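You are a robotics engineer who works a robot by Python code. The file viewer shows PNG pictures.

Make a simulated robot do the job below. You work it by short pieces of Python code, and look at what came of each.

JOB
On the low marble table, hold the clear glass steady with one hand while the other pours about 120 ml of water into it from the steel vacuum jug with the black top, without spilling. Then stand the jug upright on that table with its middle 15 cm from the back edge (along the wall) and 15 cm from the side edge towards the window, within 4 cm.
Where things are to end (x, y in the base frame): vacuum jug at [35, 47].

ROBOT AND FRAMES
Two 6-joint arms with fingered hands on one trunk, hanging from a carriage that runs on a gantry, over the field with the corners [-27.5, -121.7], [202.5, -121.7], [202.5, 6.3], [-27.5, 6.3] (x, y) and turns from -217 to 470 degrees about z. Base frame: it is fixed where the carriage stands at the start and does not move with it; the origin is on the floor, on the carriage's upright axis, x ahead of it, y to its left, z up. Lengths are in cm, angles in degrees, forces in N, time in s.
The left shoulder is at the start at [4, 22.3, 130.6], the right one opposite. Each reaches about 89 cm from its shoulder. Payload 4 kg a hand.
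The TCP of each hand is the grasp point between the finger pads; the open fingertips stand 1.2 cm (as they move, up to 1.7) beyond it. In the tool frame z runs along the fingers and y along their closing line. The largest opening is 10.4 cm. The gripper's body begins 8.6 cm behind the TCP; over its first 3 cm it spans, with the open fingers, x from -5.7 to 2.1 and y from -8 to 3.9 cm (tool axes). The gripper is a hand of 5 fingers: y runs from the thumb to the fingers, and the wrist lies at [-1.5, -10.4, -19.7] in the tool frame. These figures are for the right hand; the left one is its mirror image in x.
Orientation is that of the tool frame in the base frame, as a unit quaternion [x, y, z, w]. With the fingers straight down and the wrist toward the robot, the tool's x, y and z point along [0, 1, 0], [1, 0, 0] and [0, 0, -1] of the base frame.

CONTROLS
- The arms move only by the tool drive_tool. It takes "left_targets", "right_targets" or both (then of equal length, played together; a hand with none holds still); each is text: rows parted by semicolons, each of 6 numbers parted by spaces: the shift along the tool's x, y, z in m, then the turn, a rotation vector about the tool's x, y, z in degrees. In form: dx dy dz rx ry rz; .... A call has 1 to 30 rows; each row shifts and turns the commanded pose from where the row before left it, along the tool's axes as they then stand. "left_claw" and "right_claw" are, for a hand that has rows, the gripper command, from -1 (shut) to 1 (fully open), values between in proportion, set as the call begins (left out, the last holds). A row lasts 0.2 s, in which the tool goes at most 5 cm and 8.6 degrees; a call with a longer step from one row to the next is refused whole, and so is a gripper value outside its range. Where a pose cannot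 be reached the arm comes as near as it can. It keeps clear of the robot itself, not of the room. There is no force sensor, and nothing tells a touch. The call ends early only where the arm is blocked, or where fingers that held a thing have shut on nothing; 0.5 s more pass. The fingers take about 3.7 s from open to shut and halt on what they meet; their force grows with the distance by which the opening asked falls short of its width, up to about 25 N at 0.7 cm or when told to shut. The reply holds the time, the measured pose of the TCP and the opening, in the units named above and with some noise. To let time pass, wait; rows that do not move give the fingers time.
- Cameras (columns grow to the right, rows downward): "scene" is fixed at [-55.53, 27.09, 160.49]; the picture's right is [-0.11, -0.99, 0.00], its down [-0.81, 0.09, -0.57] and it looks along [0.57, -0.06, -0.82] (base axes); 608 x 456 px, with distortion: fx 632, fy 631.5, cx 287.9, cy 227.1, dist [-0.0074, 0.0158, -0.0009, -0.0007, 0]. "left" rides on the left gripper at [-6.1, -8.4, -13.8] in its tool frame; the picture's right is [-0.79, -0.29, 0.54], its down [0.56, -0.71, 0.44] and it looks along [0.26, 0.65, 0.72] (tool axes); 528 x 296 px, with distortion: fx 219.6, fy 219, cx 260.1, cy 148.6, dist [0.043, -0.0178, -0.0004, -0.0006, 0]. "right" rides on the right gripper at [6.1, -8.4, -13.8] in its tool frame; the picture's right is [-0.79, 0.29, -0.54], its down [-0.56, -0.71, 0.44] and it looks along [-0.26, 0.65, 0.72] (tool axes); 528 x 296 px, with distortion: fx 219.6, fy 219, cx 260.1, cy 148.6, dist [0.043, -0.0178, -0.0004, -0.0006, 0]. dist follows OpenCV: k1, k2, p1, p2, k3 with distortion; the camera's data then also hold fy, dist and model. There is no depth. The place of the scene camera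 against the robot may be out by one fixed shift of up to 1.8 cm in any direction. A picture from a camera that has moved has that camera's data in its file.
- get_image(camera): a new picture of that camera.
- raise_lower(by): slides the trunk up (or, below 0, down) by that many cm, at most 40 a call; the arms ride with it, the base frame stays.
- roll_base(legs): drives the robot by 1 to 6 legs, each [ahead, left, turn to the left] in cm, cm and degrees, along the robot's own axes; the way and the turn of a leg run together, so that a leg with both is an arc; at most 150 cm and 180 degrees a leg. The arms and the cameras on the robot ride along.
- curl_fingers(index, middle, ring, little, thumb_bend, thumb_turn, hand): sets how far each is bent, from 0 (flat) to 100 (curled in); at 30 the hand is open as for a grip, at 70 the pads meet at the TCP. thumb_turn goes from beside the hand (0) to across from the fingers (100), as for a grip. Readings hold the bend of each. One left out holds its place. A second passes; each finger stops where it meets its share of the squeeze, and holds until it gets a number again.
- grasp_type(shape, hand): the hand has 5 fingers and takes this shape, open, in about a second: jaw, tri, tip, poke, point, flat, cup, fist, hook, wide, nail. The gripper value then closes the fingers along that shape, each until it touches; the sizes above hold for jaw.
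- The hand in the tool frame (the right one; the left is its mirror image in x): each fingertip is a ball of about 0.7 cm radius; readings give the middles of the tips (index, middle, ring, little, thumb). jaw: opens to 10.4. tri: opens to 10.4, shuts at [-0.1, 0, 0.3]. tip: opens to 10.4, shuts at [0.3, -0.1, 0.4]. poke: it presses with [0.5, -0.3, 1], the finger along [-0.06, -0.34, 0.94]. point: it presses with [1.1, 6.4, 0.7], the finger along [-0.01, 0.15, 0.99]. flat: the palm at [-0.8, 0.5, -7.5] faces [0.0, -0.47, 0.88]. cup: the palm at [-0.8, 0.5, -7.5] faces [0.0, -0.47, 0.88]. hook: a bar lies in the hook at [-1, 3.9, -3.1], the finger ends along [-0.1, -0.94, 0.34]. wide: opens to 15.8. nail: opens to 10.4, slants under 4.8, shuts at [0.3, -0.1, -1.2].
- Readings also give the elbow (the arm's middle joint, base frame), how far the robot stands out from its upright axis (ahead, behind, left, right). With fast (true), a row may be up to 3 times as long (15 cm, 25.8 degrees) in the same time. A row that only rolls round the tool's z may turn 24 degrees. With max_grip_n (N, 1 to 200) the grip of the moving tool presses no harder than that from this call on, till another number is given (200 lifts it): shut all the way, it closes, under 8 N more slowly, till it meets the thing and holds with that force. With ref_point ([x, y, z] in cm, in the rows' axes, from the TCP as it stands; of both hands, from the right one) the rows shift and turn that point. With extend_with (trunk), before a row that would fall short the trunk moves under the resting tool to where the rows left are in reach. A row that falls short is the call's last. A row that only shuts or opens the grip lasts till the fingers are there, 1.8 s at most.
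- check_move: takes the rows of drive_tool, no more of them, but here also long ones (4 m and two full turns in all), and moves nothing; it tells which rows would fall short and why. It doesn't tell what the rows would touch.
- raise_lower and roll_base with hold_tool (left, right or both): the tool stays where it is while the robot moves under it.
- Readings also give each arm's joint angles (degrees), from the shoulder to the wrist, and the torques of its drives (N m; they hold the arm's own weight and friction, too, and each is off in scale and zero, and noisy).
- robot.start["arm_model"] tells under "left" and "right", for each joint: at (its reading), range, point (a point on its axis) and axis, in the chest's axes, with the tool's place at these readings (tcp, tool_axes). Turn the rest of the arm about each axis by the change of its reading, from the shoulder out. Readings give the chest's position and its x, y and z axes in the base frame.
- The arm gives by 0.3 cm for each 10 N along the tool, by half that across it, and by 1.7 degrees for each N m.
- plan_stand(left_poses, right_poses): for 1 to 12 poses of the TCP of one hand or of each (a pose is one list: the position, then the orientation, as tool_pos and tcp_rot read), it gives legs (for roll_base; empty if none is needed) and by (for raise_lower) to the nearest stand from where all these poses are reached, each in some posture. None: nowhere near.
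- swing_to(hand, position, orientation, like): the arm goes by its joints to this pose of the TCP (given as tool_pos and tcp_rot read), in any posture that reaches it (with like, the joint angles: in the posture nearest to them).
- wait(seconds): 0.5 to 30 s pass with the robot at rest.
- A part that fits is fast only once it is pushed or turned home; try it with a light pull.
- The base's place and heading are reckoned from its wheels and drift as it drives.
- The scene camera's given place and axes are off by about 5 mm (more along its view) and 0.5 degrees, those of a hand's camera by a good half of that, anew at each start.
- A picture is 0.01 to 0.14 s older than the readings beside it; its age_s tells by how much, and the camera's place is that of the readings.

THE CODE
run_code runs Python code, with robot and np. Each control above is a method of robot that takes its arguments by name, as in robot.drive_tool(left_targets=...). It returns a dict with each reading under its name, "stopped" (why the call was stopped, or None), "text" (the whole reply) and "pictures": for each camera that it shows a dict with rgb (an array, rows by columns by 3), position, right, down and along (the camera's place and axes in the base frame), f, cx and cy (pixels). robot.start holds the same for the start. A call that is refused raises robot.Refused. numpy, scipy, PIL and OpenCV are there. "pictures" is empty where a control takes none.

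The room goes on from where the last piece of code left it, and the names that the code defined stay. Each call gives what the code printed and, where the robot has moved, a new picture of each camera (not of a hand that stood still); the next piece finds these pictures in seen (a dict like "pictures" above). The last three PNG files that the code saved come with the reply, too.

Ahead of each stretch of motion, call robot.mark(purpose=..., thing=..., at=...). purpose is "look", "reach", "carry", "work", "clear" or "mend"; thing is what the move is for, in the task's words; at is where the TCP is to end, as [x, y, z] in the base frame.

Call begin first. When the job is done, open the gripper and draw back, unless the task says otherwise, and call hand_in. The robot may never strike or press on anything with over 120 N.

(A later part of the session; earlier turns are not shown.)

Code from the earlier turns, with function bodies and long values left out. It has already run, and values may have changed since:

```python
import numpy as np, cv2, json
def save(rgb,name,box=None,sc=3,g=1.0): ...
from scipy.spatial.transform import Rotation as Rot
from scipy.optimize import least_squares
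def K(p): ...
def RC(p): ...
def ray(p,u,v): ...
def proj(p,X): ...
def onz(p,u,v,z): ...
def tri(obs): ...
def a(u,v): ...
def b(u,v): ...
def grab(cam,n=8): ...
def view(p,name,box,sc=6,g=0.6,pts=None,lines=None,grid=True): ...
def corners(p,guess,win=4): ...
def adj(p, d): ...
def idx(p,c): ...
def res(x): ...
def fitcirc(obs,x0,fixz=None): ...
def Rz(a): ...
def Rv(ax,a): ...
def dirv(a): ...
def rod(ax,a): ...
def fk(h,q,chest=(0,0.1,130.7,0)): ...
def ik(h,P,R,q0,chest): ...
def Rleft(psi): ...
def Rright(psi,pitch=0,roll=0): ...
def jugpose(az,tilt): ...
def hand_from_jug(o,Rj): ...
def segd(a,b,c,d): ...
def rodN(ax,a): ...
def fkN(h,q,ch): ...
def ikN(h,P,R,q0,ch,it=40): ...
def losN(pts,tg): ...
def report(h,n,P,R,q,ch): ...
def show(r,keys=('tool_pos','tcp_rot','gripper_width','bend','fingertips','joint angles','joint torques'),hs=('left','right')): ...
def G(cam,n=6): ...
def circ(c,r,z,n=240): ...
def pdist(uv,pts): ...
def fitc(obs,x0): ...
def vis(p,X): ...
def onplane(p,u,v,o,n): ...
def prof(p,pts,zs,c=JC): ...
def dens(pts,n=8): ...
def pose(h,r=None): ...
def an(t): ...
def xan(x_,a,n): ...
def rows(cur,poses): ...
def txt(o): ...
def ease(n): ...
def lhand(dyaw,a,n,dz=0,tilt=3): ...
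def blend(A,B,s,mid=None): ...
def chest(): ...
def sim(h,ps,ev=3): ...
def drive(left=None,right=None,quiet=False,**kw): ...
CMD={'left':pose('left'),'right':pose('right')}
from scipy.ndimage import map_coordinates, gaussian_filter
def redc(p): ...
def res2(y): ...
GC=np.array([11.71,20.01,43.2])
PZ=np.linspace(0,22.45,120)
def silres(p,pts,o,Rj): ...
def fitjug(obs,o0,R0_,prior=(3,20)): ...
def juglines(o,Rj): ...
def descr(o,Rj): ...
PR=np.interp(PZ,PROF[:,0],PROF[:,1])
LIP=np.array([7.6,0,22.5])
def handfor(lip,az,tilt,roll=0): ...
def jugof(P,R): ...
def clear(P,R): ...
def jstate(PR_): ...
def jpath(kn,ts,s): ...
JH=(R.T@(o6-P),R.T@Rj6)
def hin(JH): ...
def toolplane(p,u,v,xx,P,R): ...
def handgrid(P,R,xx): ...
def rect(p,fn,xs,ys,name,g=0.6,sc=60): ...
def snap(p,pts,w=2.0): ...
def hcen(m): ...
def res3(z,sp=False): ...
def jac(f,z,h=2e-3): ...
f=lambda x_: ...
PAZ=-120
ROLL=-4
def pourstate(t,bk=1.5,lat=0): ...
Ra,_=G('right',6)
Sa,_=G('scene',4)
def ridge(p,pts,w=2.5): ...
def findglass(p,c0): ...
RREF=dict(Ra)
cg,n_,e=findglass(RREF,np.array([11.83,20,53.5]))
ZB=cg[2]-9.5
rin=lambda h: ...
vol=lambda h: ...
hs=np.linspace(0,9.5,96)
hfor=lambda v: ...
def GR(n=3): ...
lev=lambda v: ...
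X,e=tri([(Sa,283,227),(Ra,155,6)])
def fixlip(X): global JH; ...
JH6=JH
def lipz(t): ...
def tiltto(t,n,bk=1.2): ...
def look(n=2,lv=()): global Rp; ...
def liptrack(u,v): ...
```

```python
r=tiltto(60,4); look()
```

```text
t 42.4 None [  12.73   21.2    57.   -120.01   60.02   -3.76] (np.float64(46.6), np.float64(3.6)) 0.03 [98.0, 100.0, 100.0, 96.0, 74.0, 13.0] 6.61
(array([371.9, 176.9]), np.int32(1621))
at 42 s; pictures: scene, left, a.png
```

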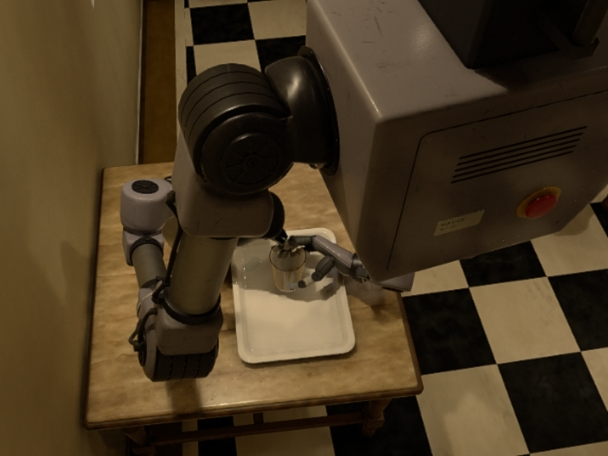

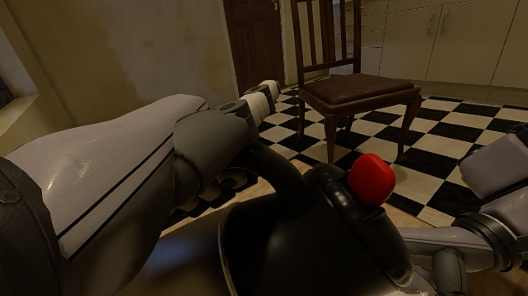

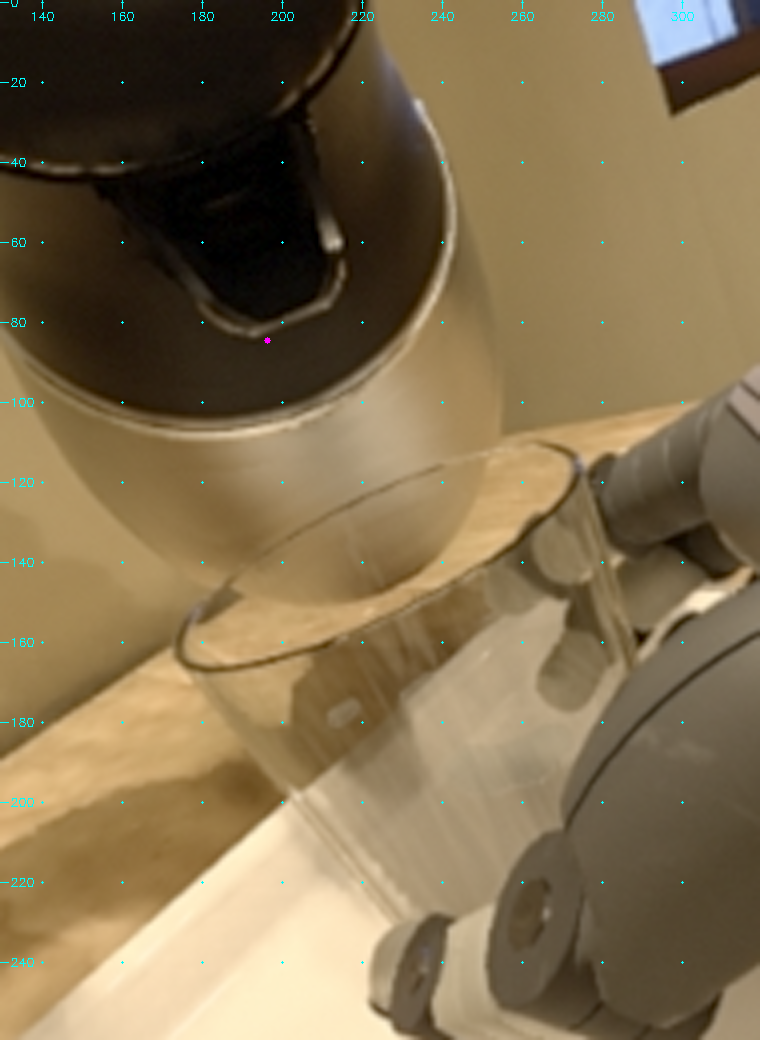

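```python
r=tiltto(63,4); look()
```

```text
t 43.4 None [  12.45   21.23   56.28 -120.14   62.66   -4.07] (np.float64(46.8), np.float64(2.8)) 0.03 [98.0, 100.0, 100.0, 96.0, 74.0, 13.0] 6.61
(array([371.2, 176.5]), np.int32(1754))
at 43 s; pictures: scene, left, a.png
```

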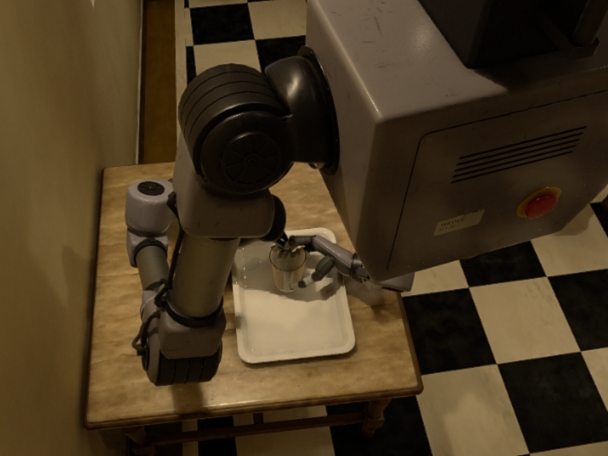

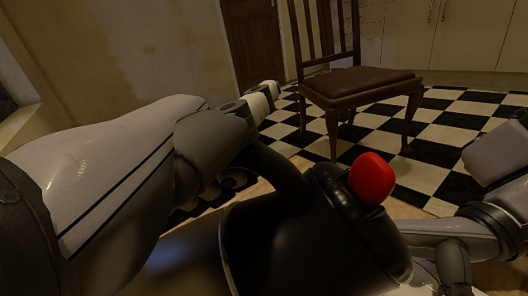

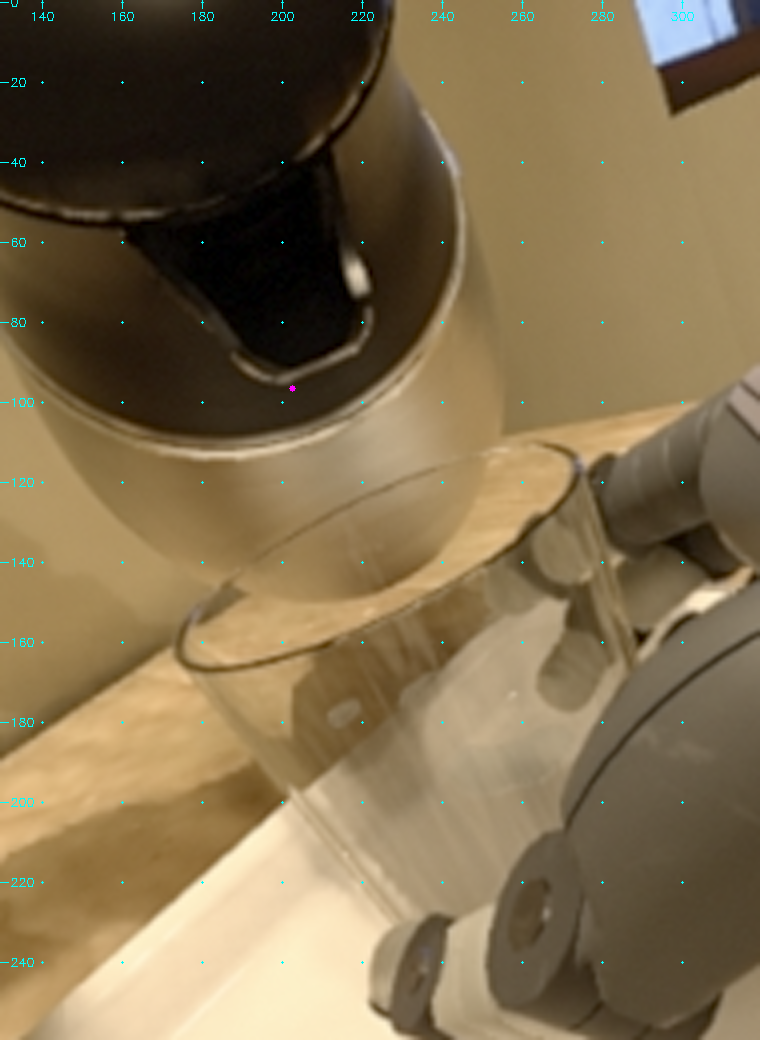

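```python
r=tiltto(66,4); look()
```

```text
t 44.7 None [  12.66   21.15   56.27 -120.1    65.58   -3.79] (np.float64(47.8), np.float64(2.8)) 0.06 [98.0, 100.0, 100.0, 96.0, 74.0, 12.0] 6.61
(array([370.8, 175.7]), np.int32(1770))
at 45 s; pictures: scene, left, a.png
```

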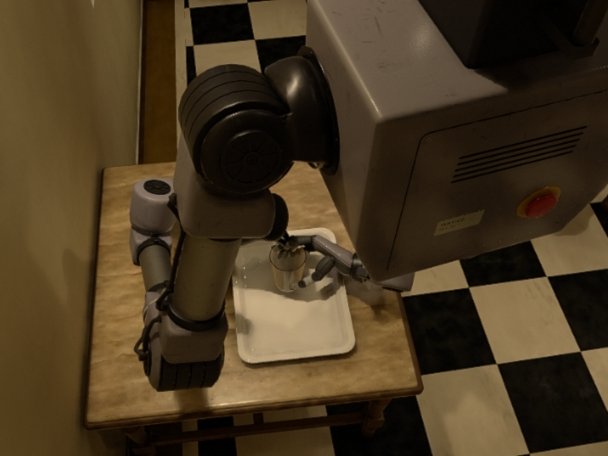

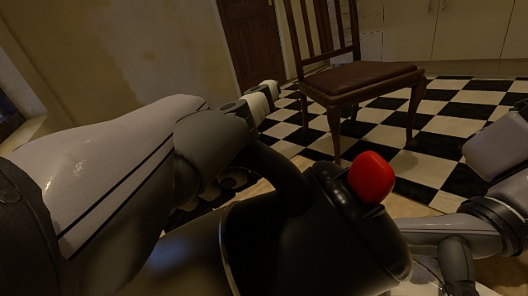

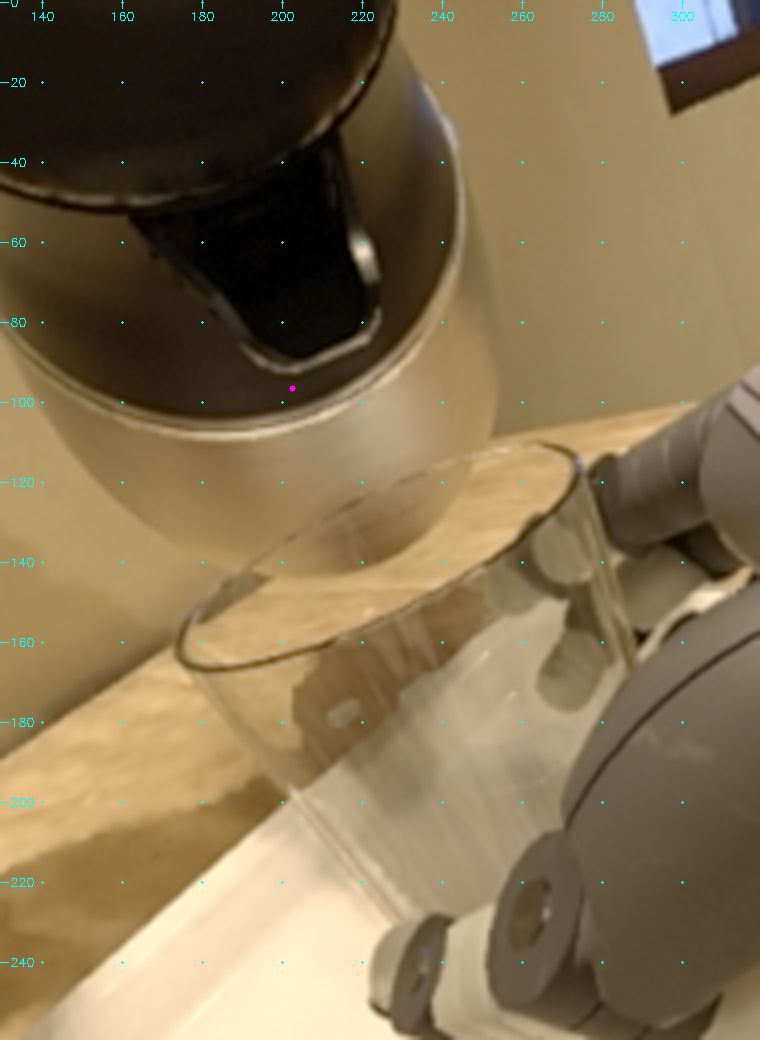

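```python
liptrack(209,90)
r=tiltto(68.5,4); look()
Sp,_=G('scene',2); view(Sp,'b.png',(255,200,335,305),7,0.5,pts=[jstate(CMD['left'])[:3]])
```

```text
now [  13.03   20.75   56.41 -118.85   65.53   -2.79]
t 46.1 None [  12.37   21.17   56.18 -119.99   68.34   -4.14] (np.float64(48.7), np.float64(2.8)) 0.06 [98.0, 100.0, 100.0, 96.0, 74.0, 12.0] 6.61
(array([370.5, 174.7]), np.int32(1766))
at 46 s; pictures: scene, left, a.png, b.png
```

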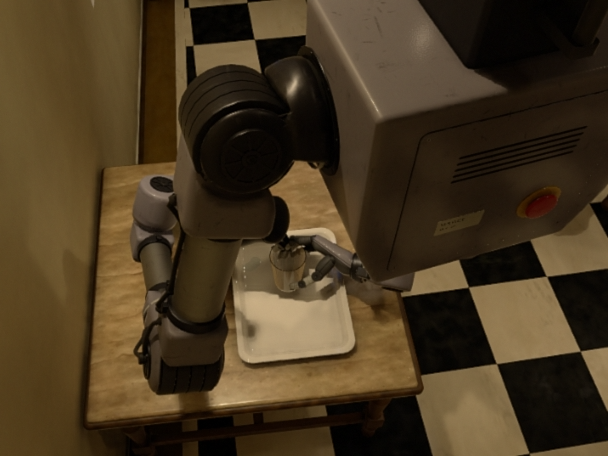

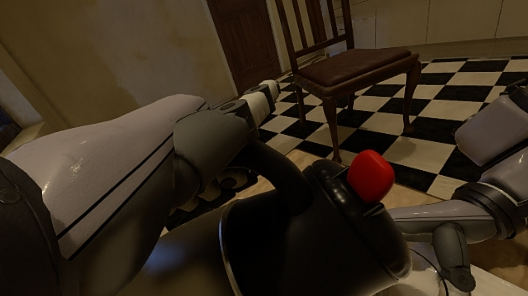

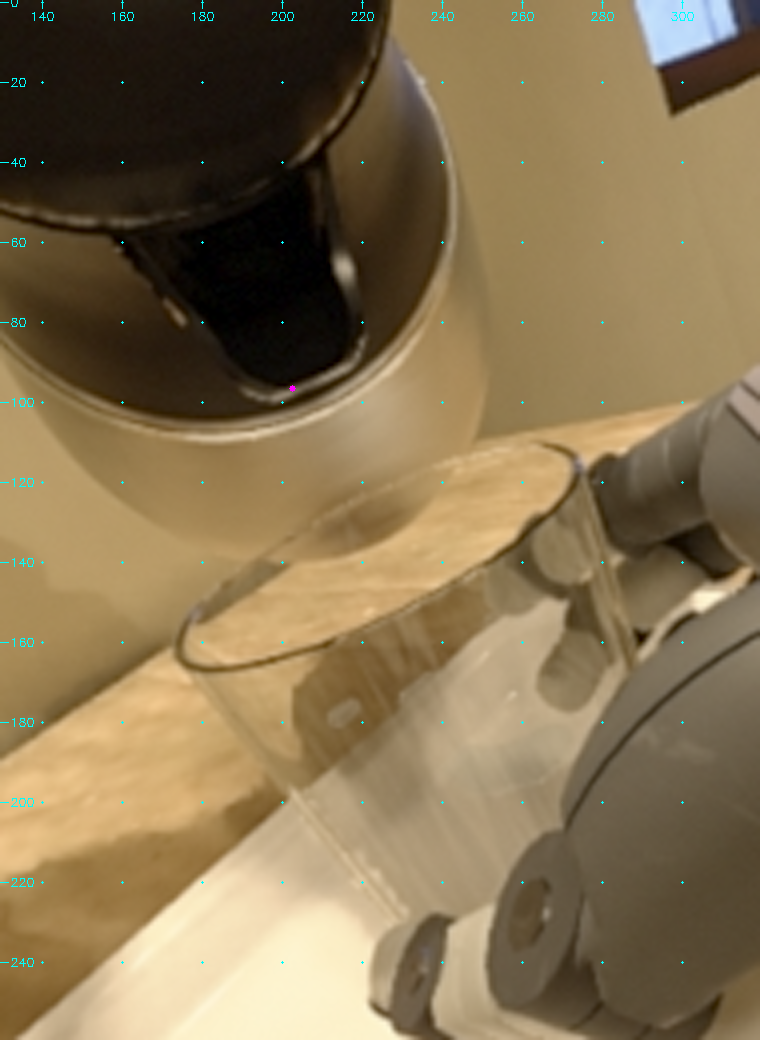

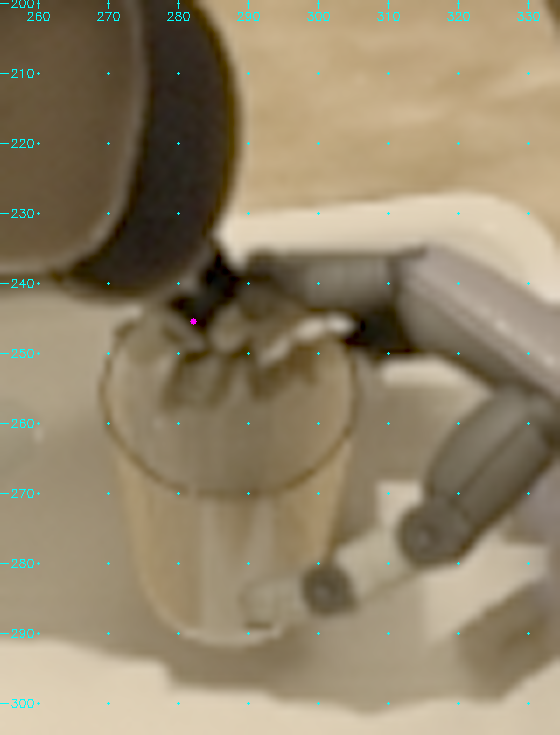

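```python
r=tiltto(71.5,4); look()
```

```text
t 47.3 None [  12.57   21.04   56.19 -119.99   71.66   -3.82] (np.float64(49.8), np.float64(2.8)) 0.06 [98.0, 100.0, 100.0, 96.0, 74.0, 12.0] 6.61
(array([369.7, 172.5]), np.int32(1755))
at 47 s; pictures: scene, left, a.png
```

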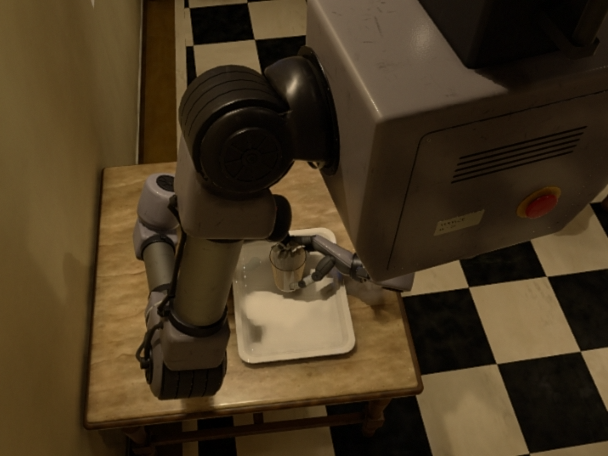

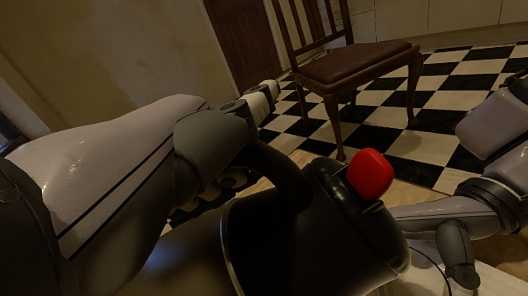

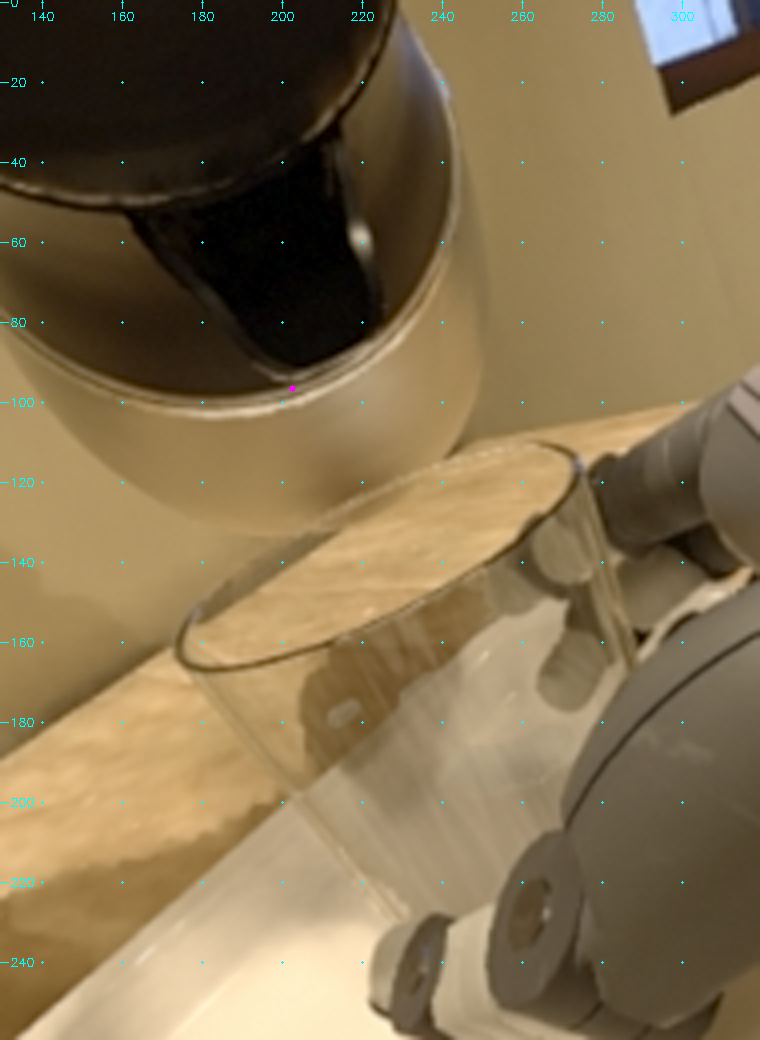

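```python
r=tiltto(74.5,4); look(); print(r['left_joint torques'],r['left_joint angles'])
```

```text
t 48.3 None [  12.54   21.23   56.07 -120.24   74.66   -3.8 ] (np.float64(50.8), np.float64(2.8)) 0.06 [98.0, 100.0, 100.0, 96.0, 74.0, 12.0] 6.61
(array([369.6, 172.8]), np.int32(1739))
[7.73, 3.48, 0.26, 11.77, 2.97, -0.5, -0.38] [-18.7, 18.0, 0.0, 95.8, -101.4, 52.8, 115.1]
at 48 s; pictures: scene, left, a.png
```

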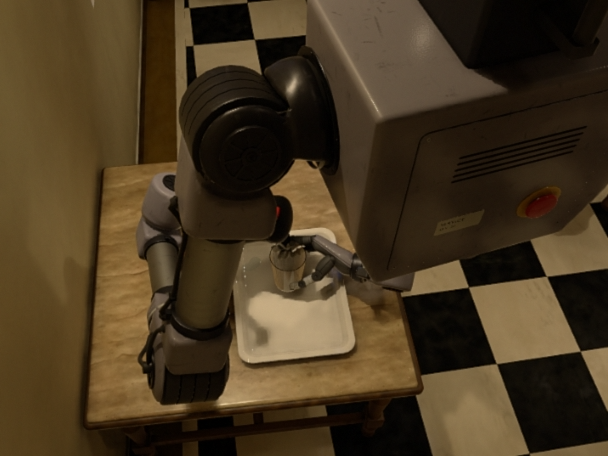

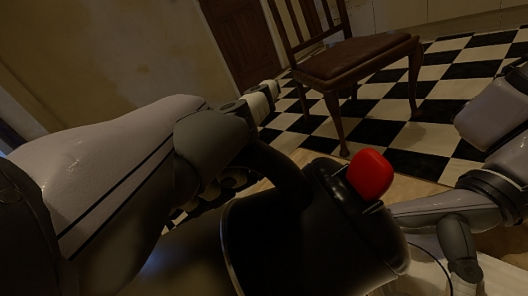

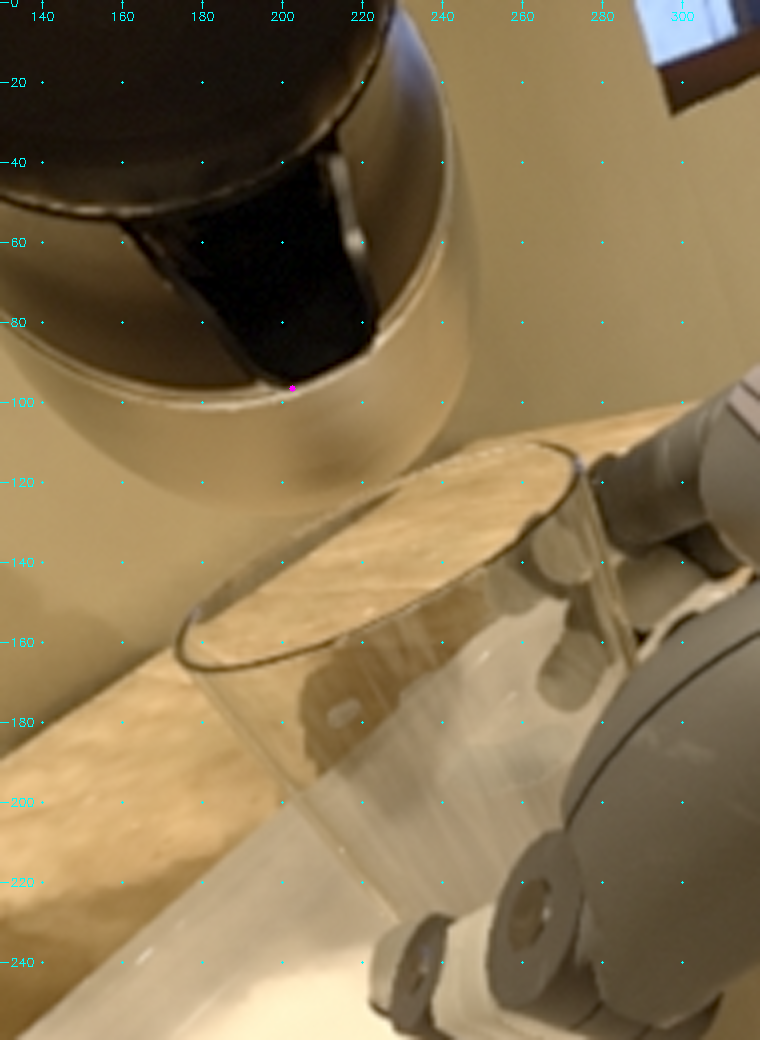

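```python
r=tiltto(77.5,4); look()
```

```text
t 49.6 None [  12.36   21.12   56.18 -120.12   77.28   -4.  ] (np.float64(52.0), np.float64(2.8)) 0.06 [98.0, 100.0, 100.0, 96.0, 74.0, 12.0] 6.61
(array([369. , 171.6]), np.int32(1729))
at 50 s; pictures: scene, left, a.png
```

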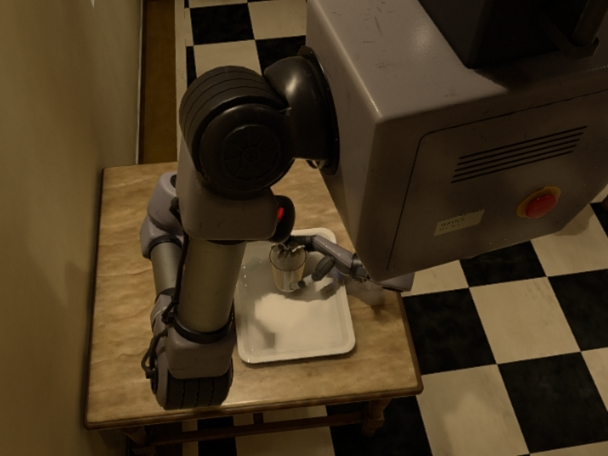

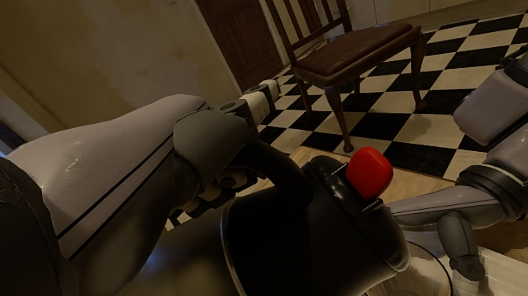

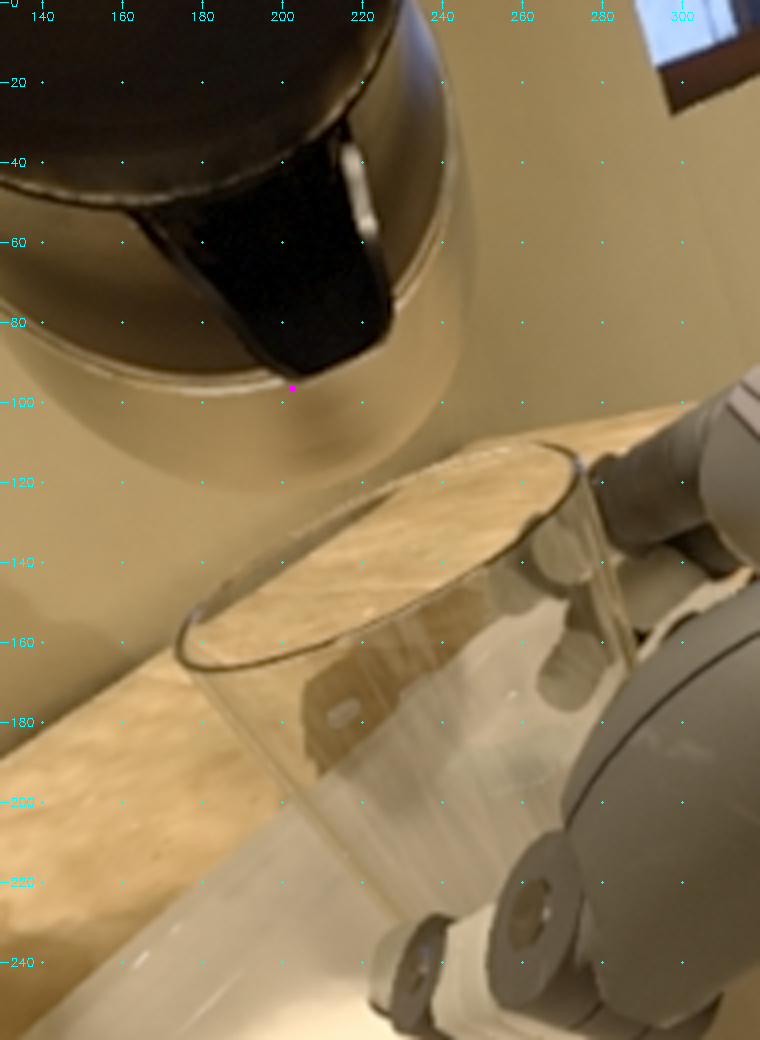

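```python
liptrack(214,89)
r=tiltto(80,4); look()
Sp,_=G('scene',2); view(Sp,'b.png',(255,200,335,305),7,0.5,pts=[jstate(CMD['left'])[:3]])
```

```text
now [  13.29   20.55   56.33 -118.6    77.11   -1.76]
t 50.8 None [  12.49   21.     56.24 -120.07   79.86   -4.14] (np.float64(52.8), np.float64(2.8)) 0.06 [98.0, 100.0, 100.0, 96.0, 74.0, 12.0] 6.61
(array([368.5, 170.7]), np.int32(1716))
at 51 s; pictures: scene, left, a.png, b.png
```

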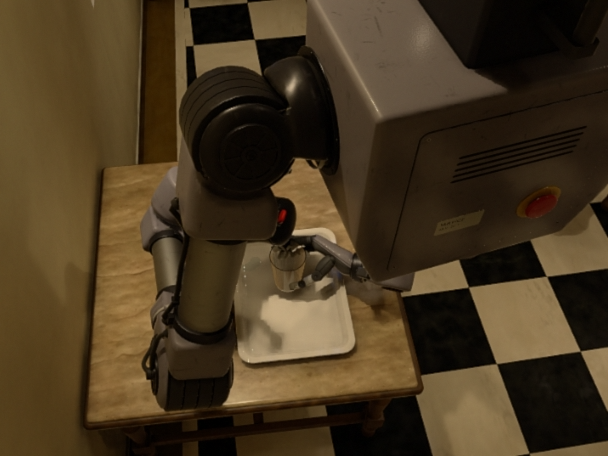

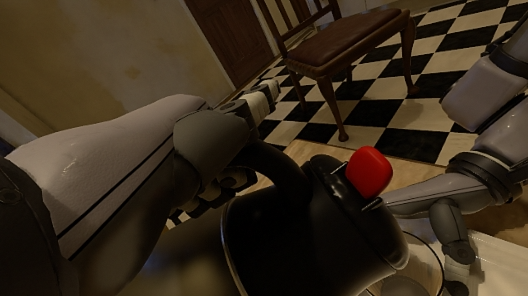

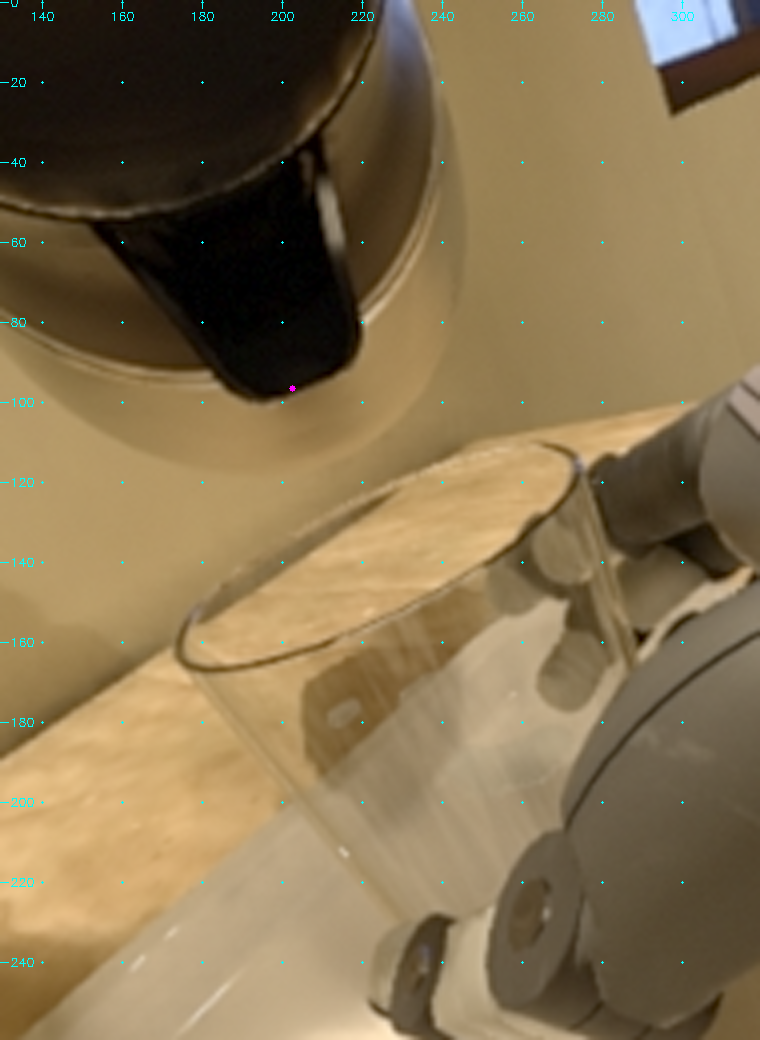

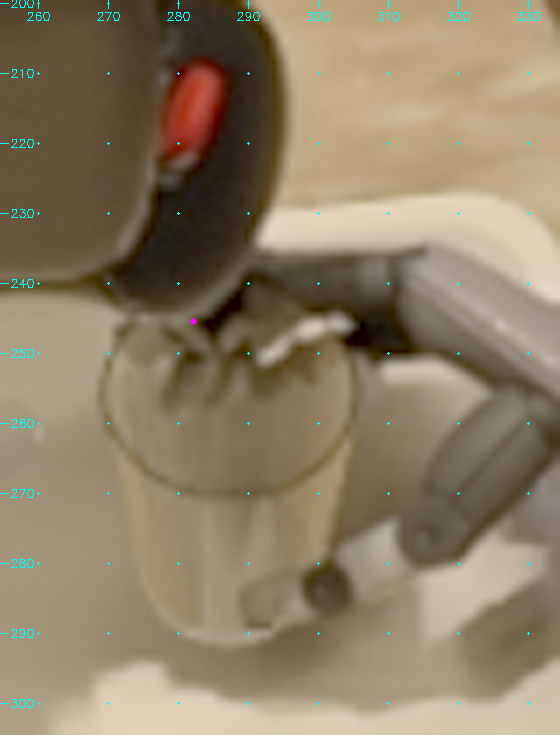

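```python
r=tiltto(83,4,1.4); look()
```

```text
t 51.9 None [  12.63   21.2    56.3  -120.16   82.92   -3.86] (np.float64(53.9), np.float64(2.8)) 0.06 [98.0, 100.0, 100.0, 95.0, 74.0, 12.0] 6.61
(array([367.9, 169.3]), np.int32(1691))
at 52 s; pictures: scene, left, a.png
```

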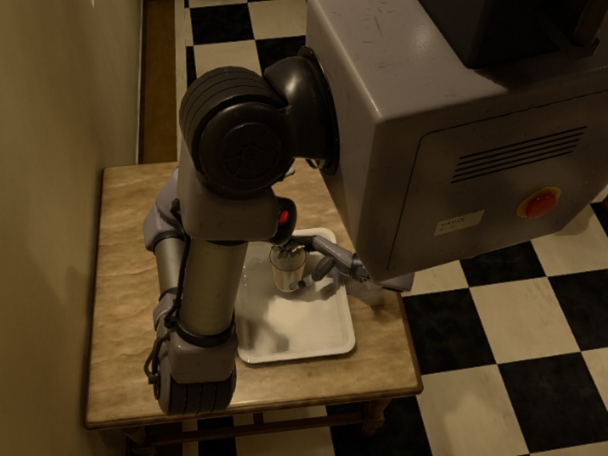

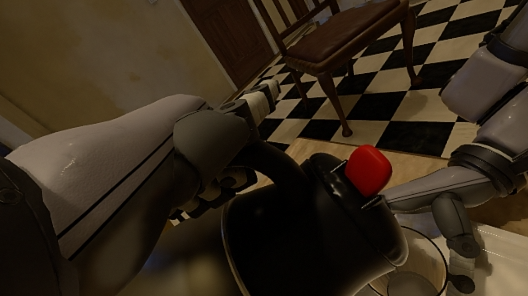

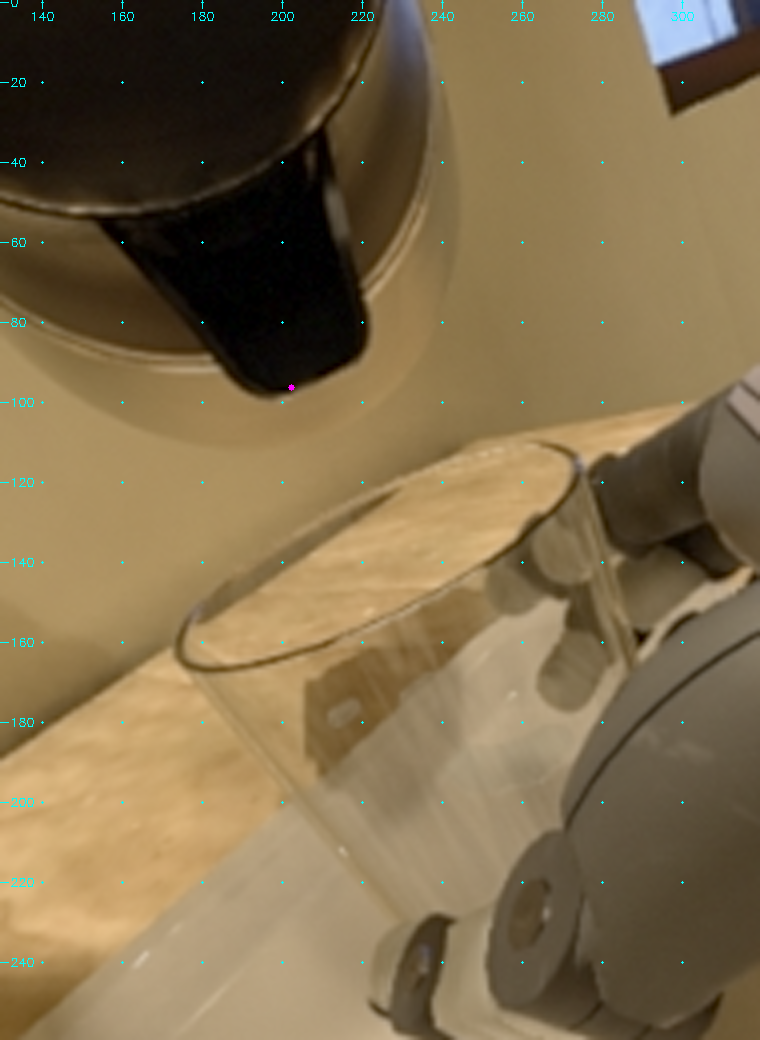

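```python
Lb,_=G('left',10); Rb=GR(6)
jl=juglines(*jugof(*CMD['left']))
view(Lb,'a.png',(150,120,430,296),5,0.35)
view(Lb,'b.png',(355,215,465,296),11,0.5)
view(Rb,'c.png',(60,0,290,180),5,0.6,lines=jl[2:])
```

```text
at 52 s; pictures: a.png, b.png, c.png
```

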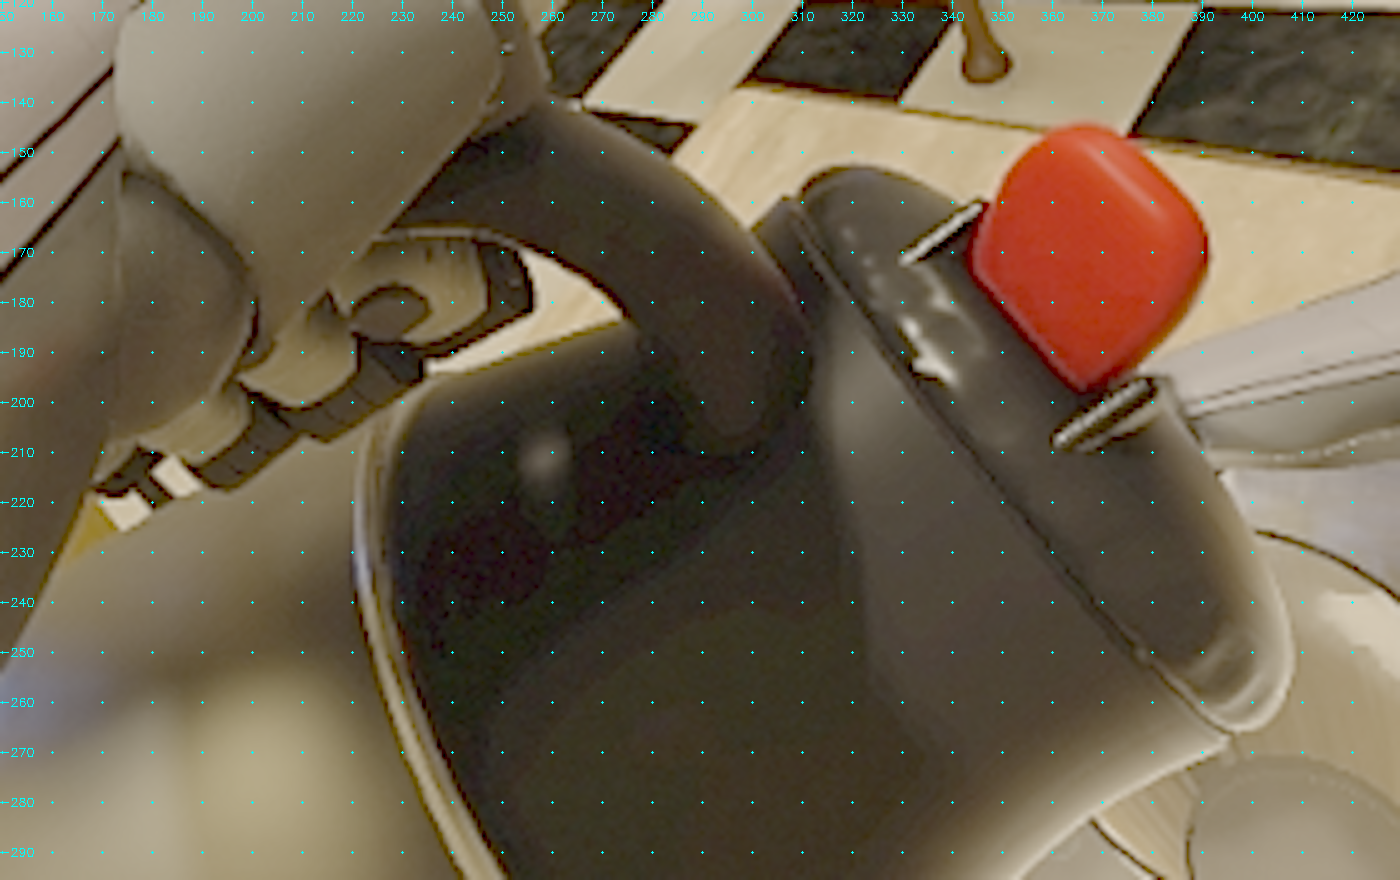

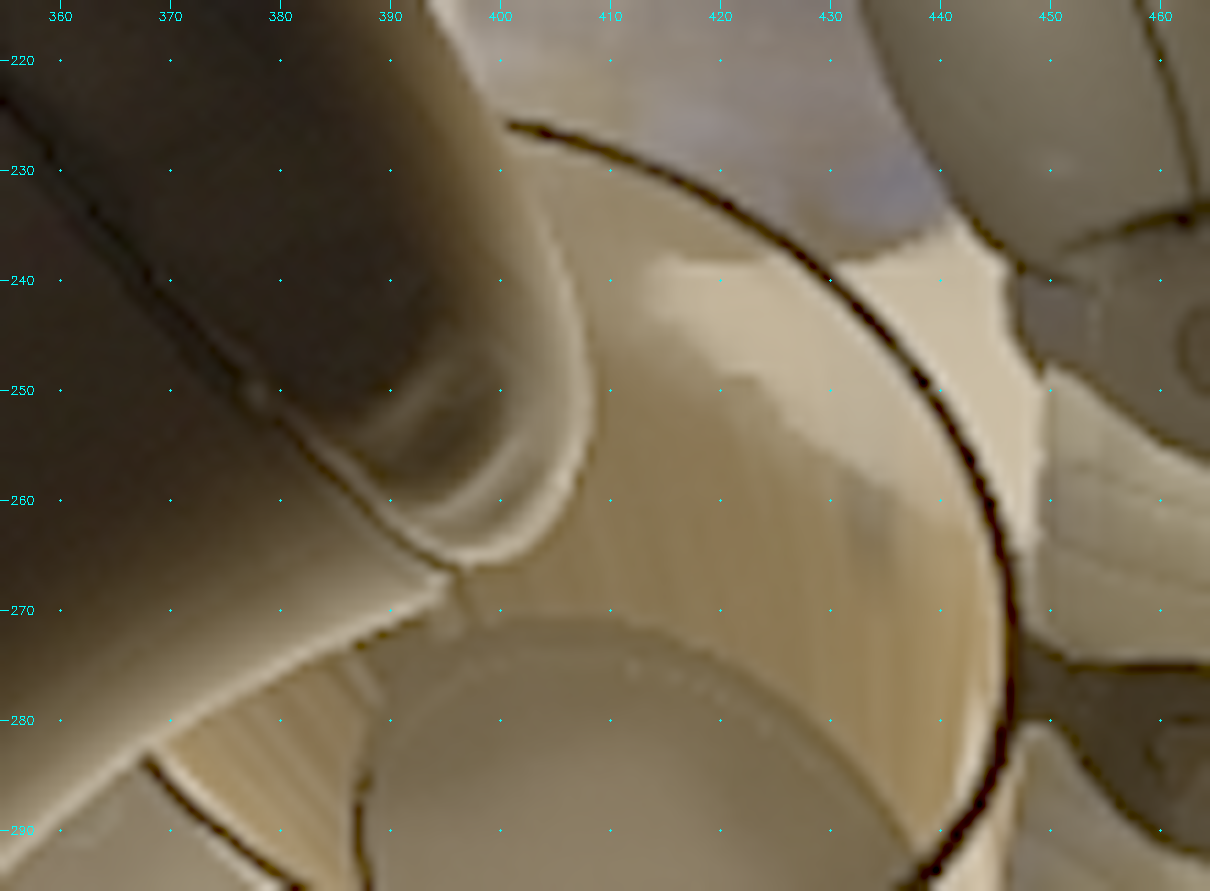

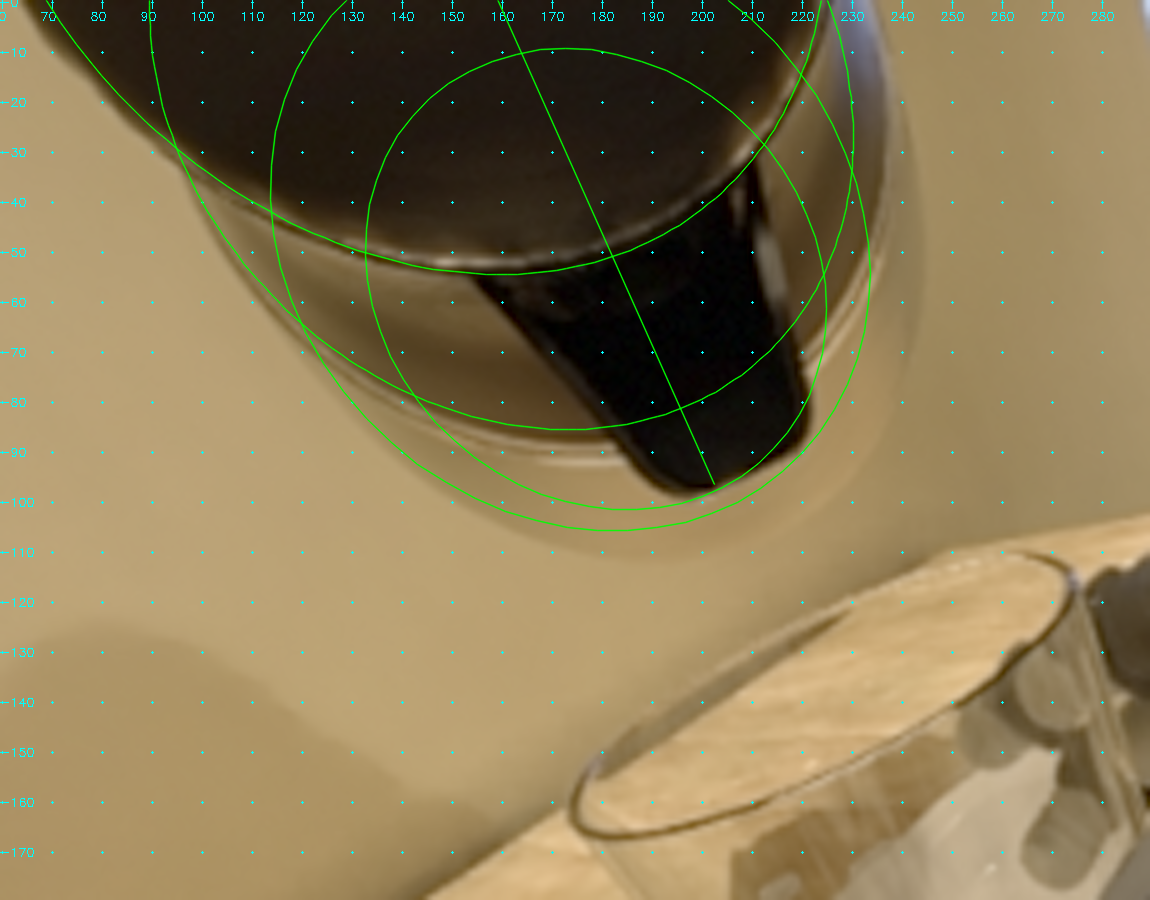

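```python
obsb=[(Lb,'ring',[(232,202),(228,212),(226.5,225),(228,240),(232,256),(240,275),(250.5,294)]),(Lb,'seam',[(308,159),(314,170),(327,190),(342,210),(358,230),(375,248),(395,266)]),(Lb,'red',np.array([367.3,170])),
(Lb,'sil',[(175,226),(240,194),(258,189),(274,183.5),(392,270.5),(375,279),(360,289)]),
(Rb,'ring',[(104,46),(120,64),(140,78.5),(160,86.5),(180,88),(223,68),(231,53),(235,35)]),(Rb,'seam',[(100,34),(125,47),(150,52.5),(175,50),(195,42),(212,28),(222,10)]),(Rb,'lip',np.array([207,94.5])),(Rb,'sil',[(126,80),(145,98),(170,109.5),(195,112),(218,104),(235,87),(244,62),(243,40)])]
P,R=CMD['left']
ob,Rjb=fitjug(obsb,*jugof(P,R)); descr(ob,Rjb); descr(*jugof(P,R)); hin((R.T@(ob-P),R.T@Rjb)); hin(JH6)
rimb=[(402,226),(411,228.5),(420,233),(430,240),(438.5,249.5),(444,260),(446.5,272),(445.5,283),(440,292.5),(368,283.7),(374,289.7),(380,294.3)]
s_=least_squares(lambda x_:pdist(proj(Lb,circ(x_,3.62,x_[2])),rimb),cg); cb=s_.x; print(cb,np.abs(s_.fun).max(),findglass(Rb,cg))
bot=[(387.7,294),(387,288),(388.5,280),(400,271),(409,270.7),(418,273),(427,278.5),(434,286),(438,291)]
for z in(43.2,43.6,44,44.4): print(fitcirc([(Lb,bot)],[12,20,2.6,z],z))
```

```text
[6.1, 7.6, 5.2, 9.9, 7.0, 10.2, 7.6, 69.2]
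jug o [24.75 41.15 62.17] az,roll,tilt [-120.4   -3.9   87. ] lip [12.79 21.66 55.77] lowest 55.49
jug o [24.55 41.21 60.99] az,roll,tilt [-120.   -4.   83.] lip [12.63 21.24 56.2 ] lowest 54.34
handle in hand [[-3.2, 1.3, 4.2], [-2.6, 0.9, 1.8], [-1.7, 0.7, 0.9], [-0.4, 0.5, 0.3], [1.2, 0.2, -0.0], [3.4, -0.1, -0.3], [6.0, -0.4, -0.5], [9.6, -0.8, -0.6]]
handle in hand [[-2.6, 0.6, 4.5], [-2.0, 0.5, 2.2], [-1.0, 0.4, 1.3], [0.2, 0.3, 0.7], [1.9, 0.2, 0.4], [4.1, -0.0, 0.2], [6.7, -0.2, 0.0], [10.3, -0.5, 0.0]]
[12.0738685  20.28419938 53.29334101] 0.2946837130440745 (array([12.03840929, 20.08667366, 53.4130386 ]), 38, np.float64(0.33))
(array([12.23, 20.04,  2.66, 43.2 ]), np.float64(0.04))
(array([12.14, 20.13,  2.63, 43.6 ]), np.float64(0.04))
(array([12.06, 20.23,  2.6 , 44.  ]), np.float64(0.04))
(array([11.97, 20.32,  2.57, 44.4 ]), np.float64(0.04))
at 52 s; pictures: none, as the robot has not moved
```

```python
def silres(p,pts,o,Rj):
    r=[]
    for u,v in pts:
        c,d=ray(p,u,v); c=Rj.T@(c-o); d=Rj.T@d
        t=(np.array([0,0,11])-c)@d+np.linspace(-15,15,601); Q=c+t[:,None]*d
        rr=np.hypot(Q[:,0],Q[:,1])-np.interp(Q[:,2],PZ,PR); rr=np.maximum(rr,np.maximum(-Q[:,2],Q[:,2]-22.45)); i=np.argmin(rr); r.append(rr[i]*p['f']/t[i])
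    return np.array(r)
ob,Rjb=fitjug(obsb,*jugof(P,R)); descr(ob,Rjb); descr(*jugof(P,R)); hin((R.T@(ob-P),R.T@Rjb)); hin(JH6)
```

```text
[1.7, 1.0, 0.2, 2.0, 1.5, 1.3, 0.3, 0.8]
jug o [24.82 40.3  59.52] az,roll,tilt [-121.6   -1.1   79.3] lip [12.43 20.31 56.24] lowest 52.94
jug o [24.55 41.21 60.99] az,roll,tilt [-120.   -4.   83.] lip [12.63 21.24 56.2 ] lowest 54.34
handle in hand [[-2.6, 0.9, 4.1], [-1.8, 0.5, 1.9], [-0.7, 0.2, 1.1], [0.6, 0.0, 0.7], [2.3, -0.1, 0.5], [4.5, -0.3, 0.5], [7.1, -0.5, 0.7], [10.7, -0.8, 1.1]]
handle in hand [[-2.6, 0.6, 4.5], [-2.0, 0.5, 2.2], [-1.0, 0.4, 1.3], [0.2, 0.3, 0.7], [1.9, 0.2, 0.4], [4.1, -0.0, 0.2], [6.7, -0.2, 0.0], [10.3, -0.5, 0.0]]
at 52 s; pictures: none, as the robot has not moved
```

```python
JH=(R.T@(ob-P),R.T@Rjb); JHb=JH
cg=findglass(Rb,cg)[0]; GC[:2]=cg[:2]; ZB=cg[2]-9.45
r=tiltto(82.5,5,1.0); look()
```

```text
t 53.4 None [  12.29   21.03   56.31 -120.03   82.35   -3.89] (np.float64(53.8), np.float64(2.8)) 0.07 [98.0, 100.0, 100.0, 95.0, 74.0, 12.0] 6.61
(array([366.5, 167.2]), np.int32(1632))
at 54 s; pictures: scene, left, a.png
```

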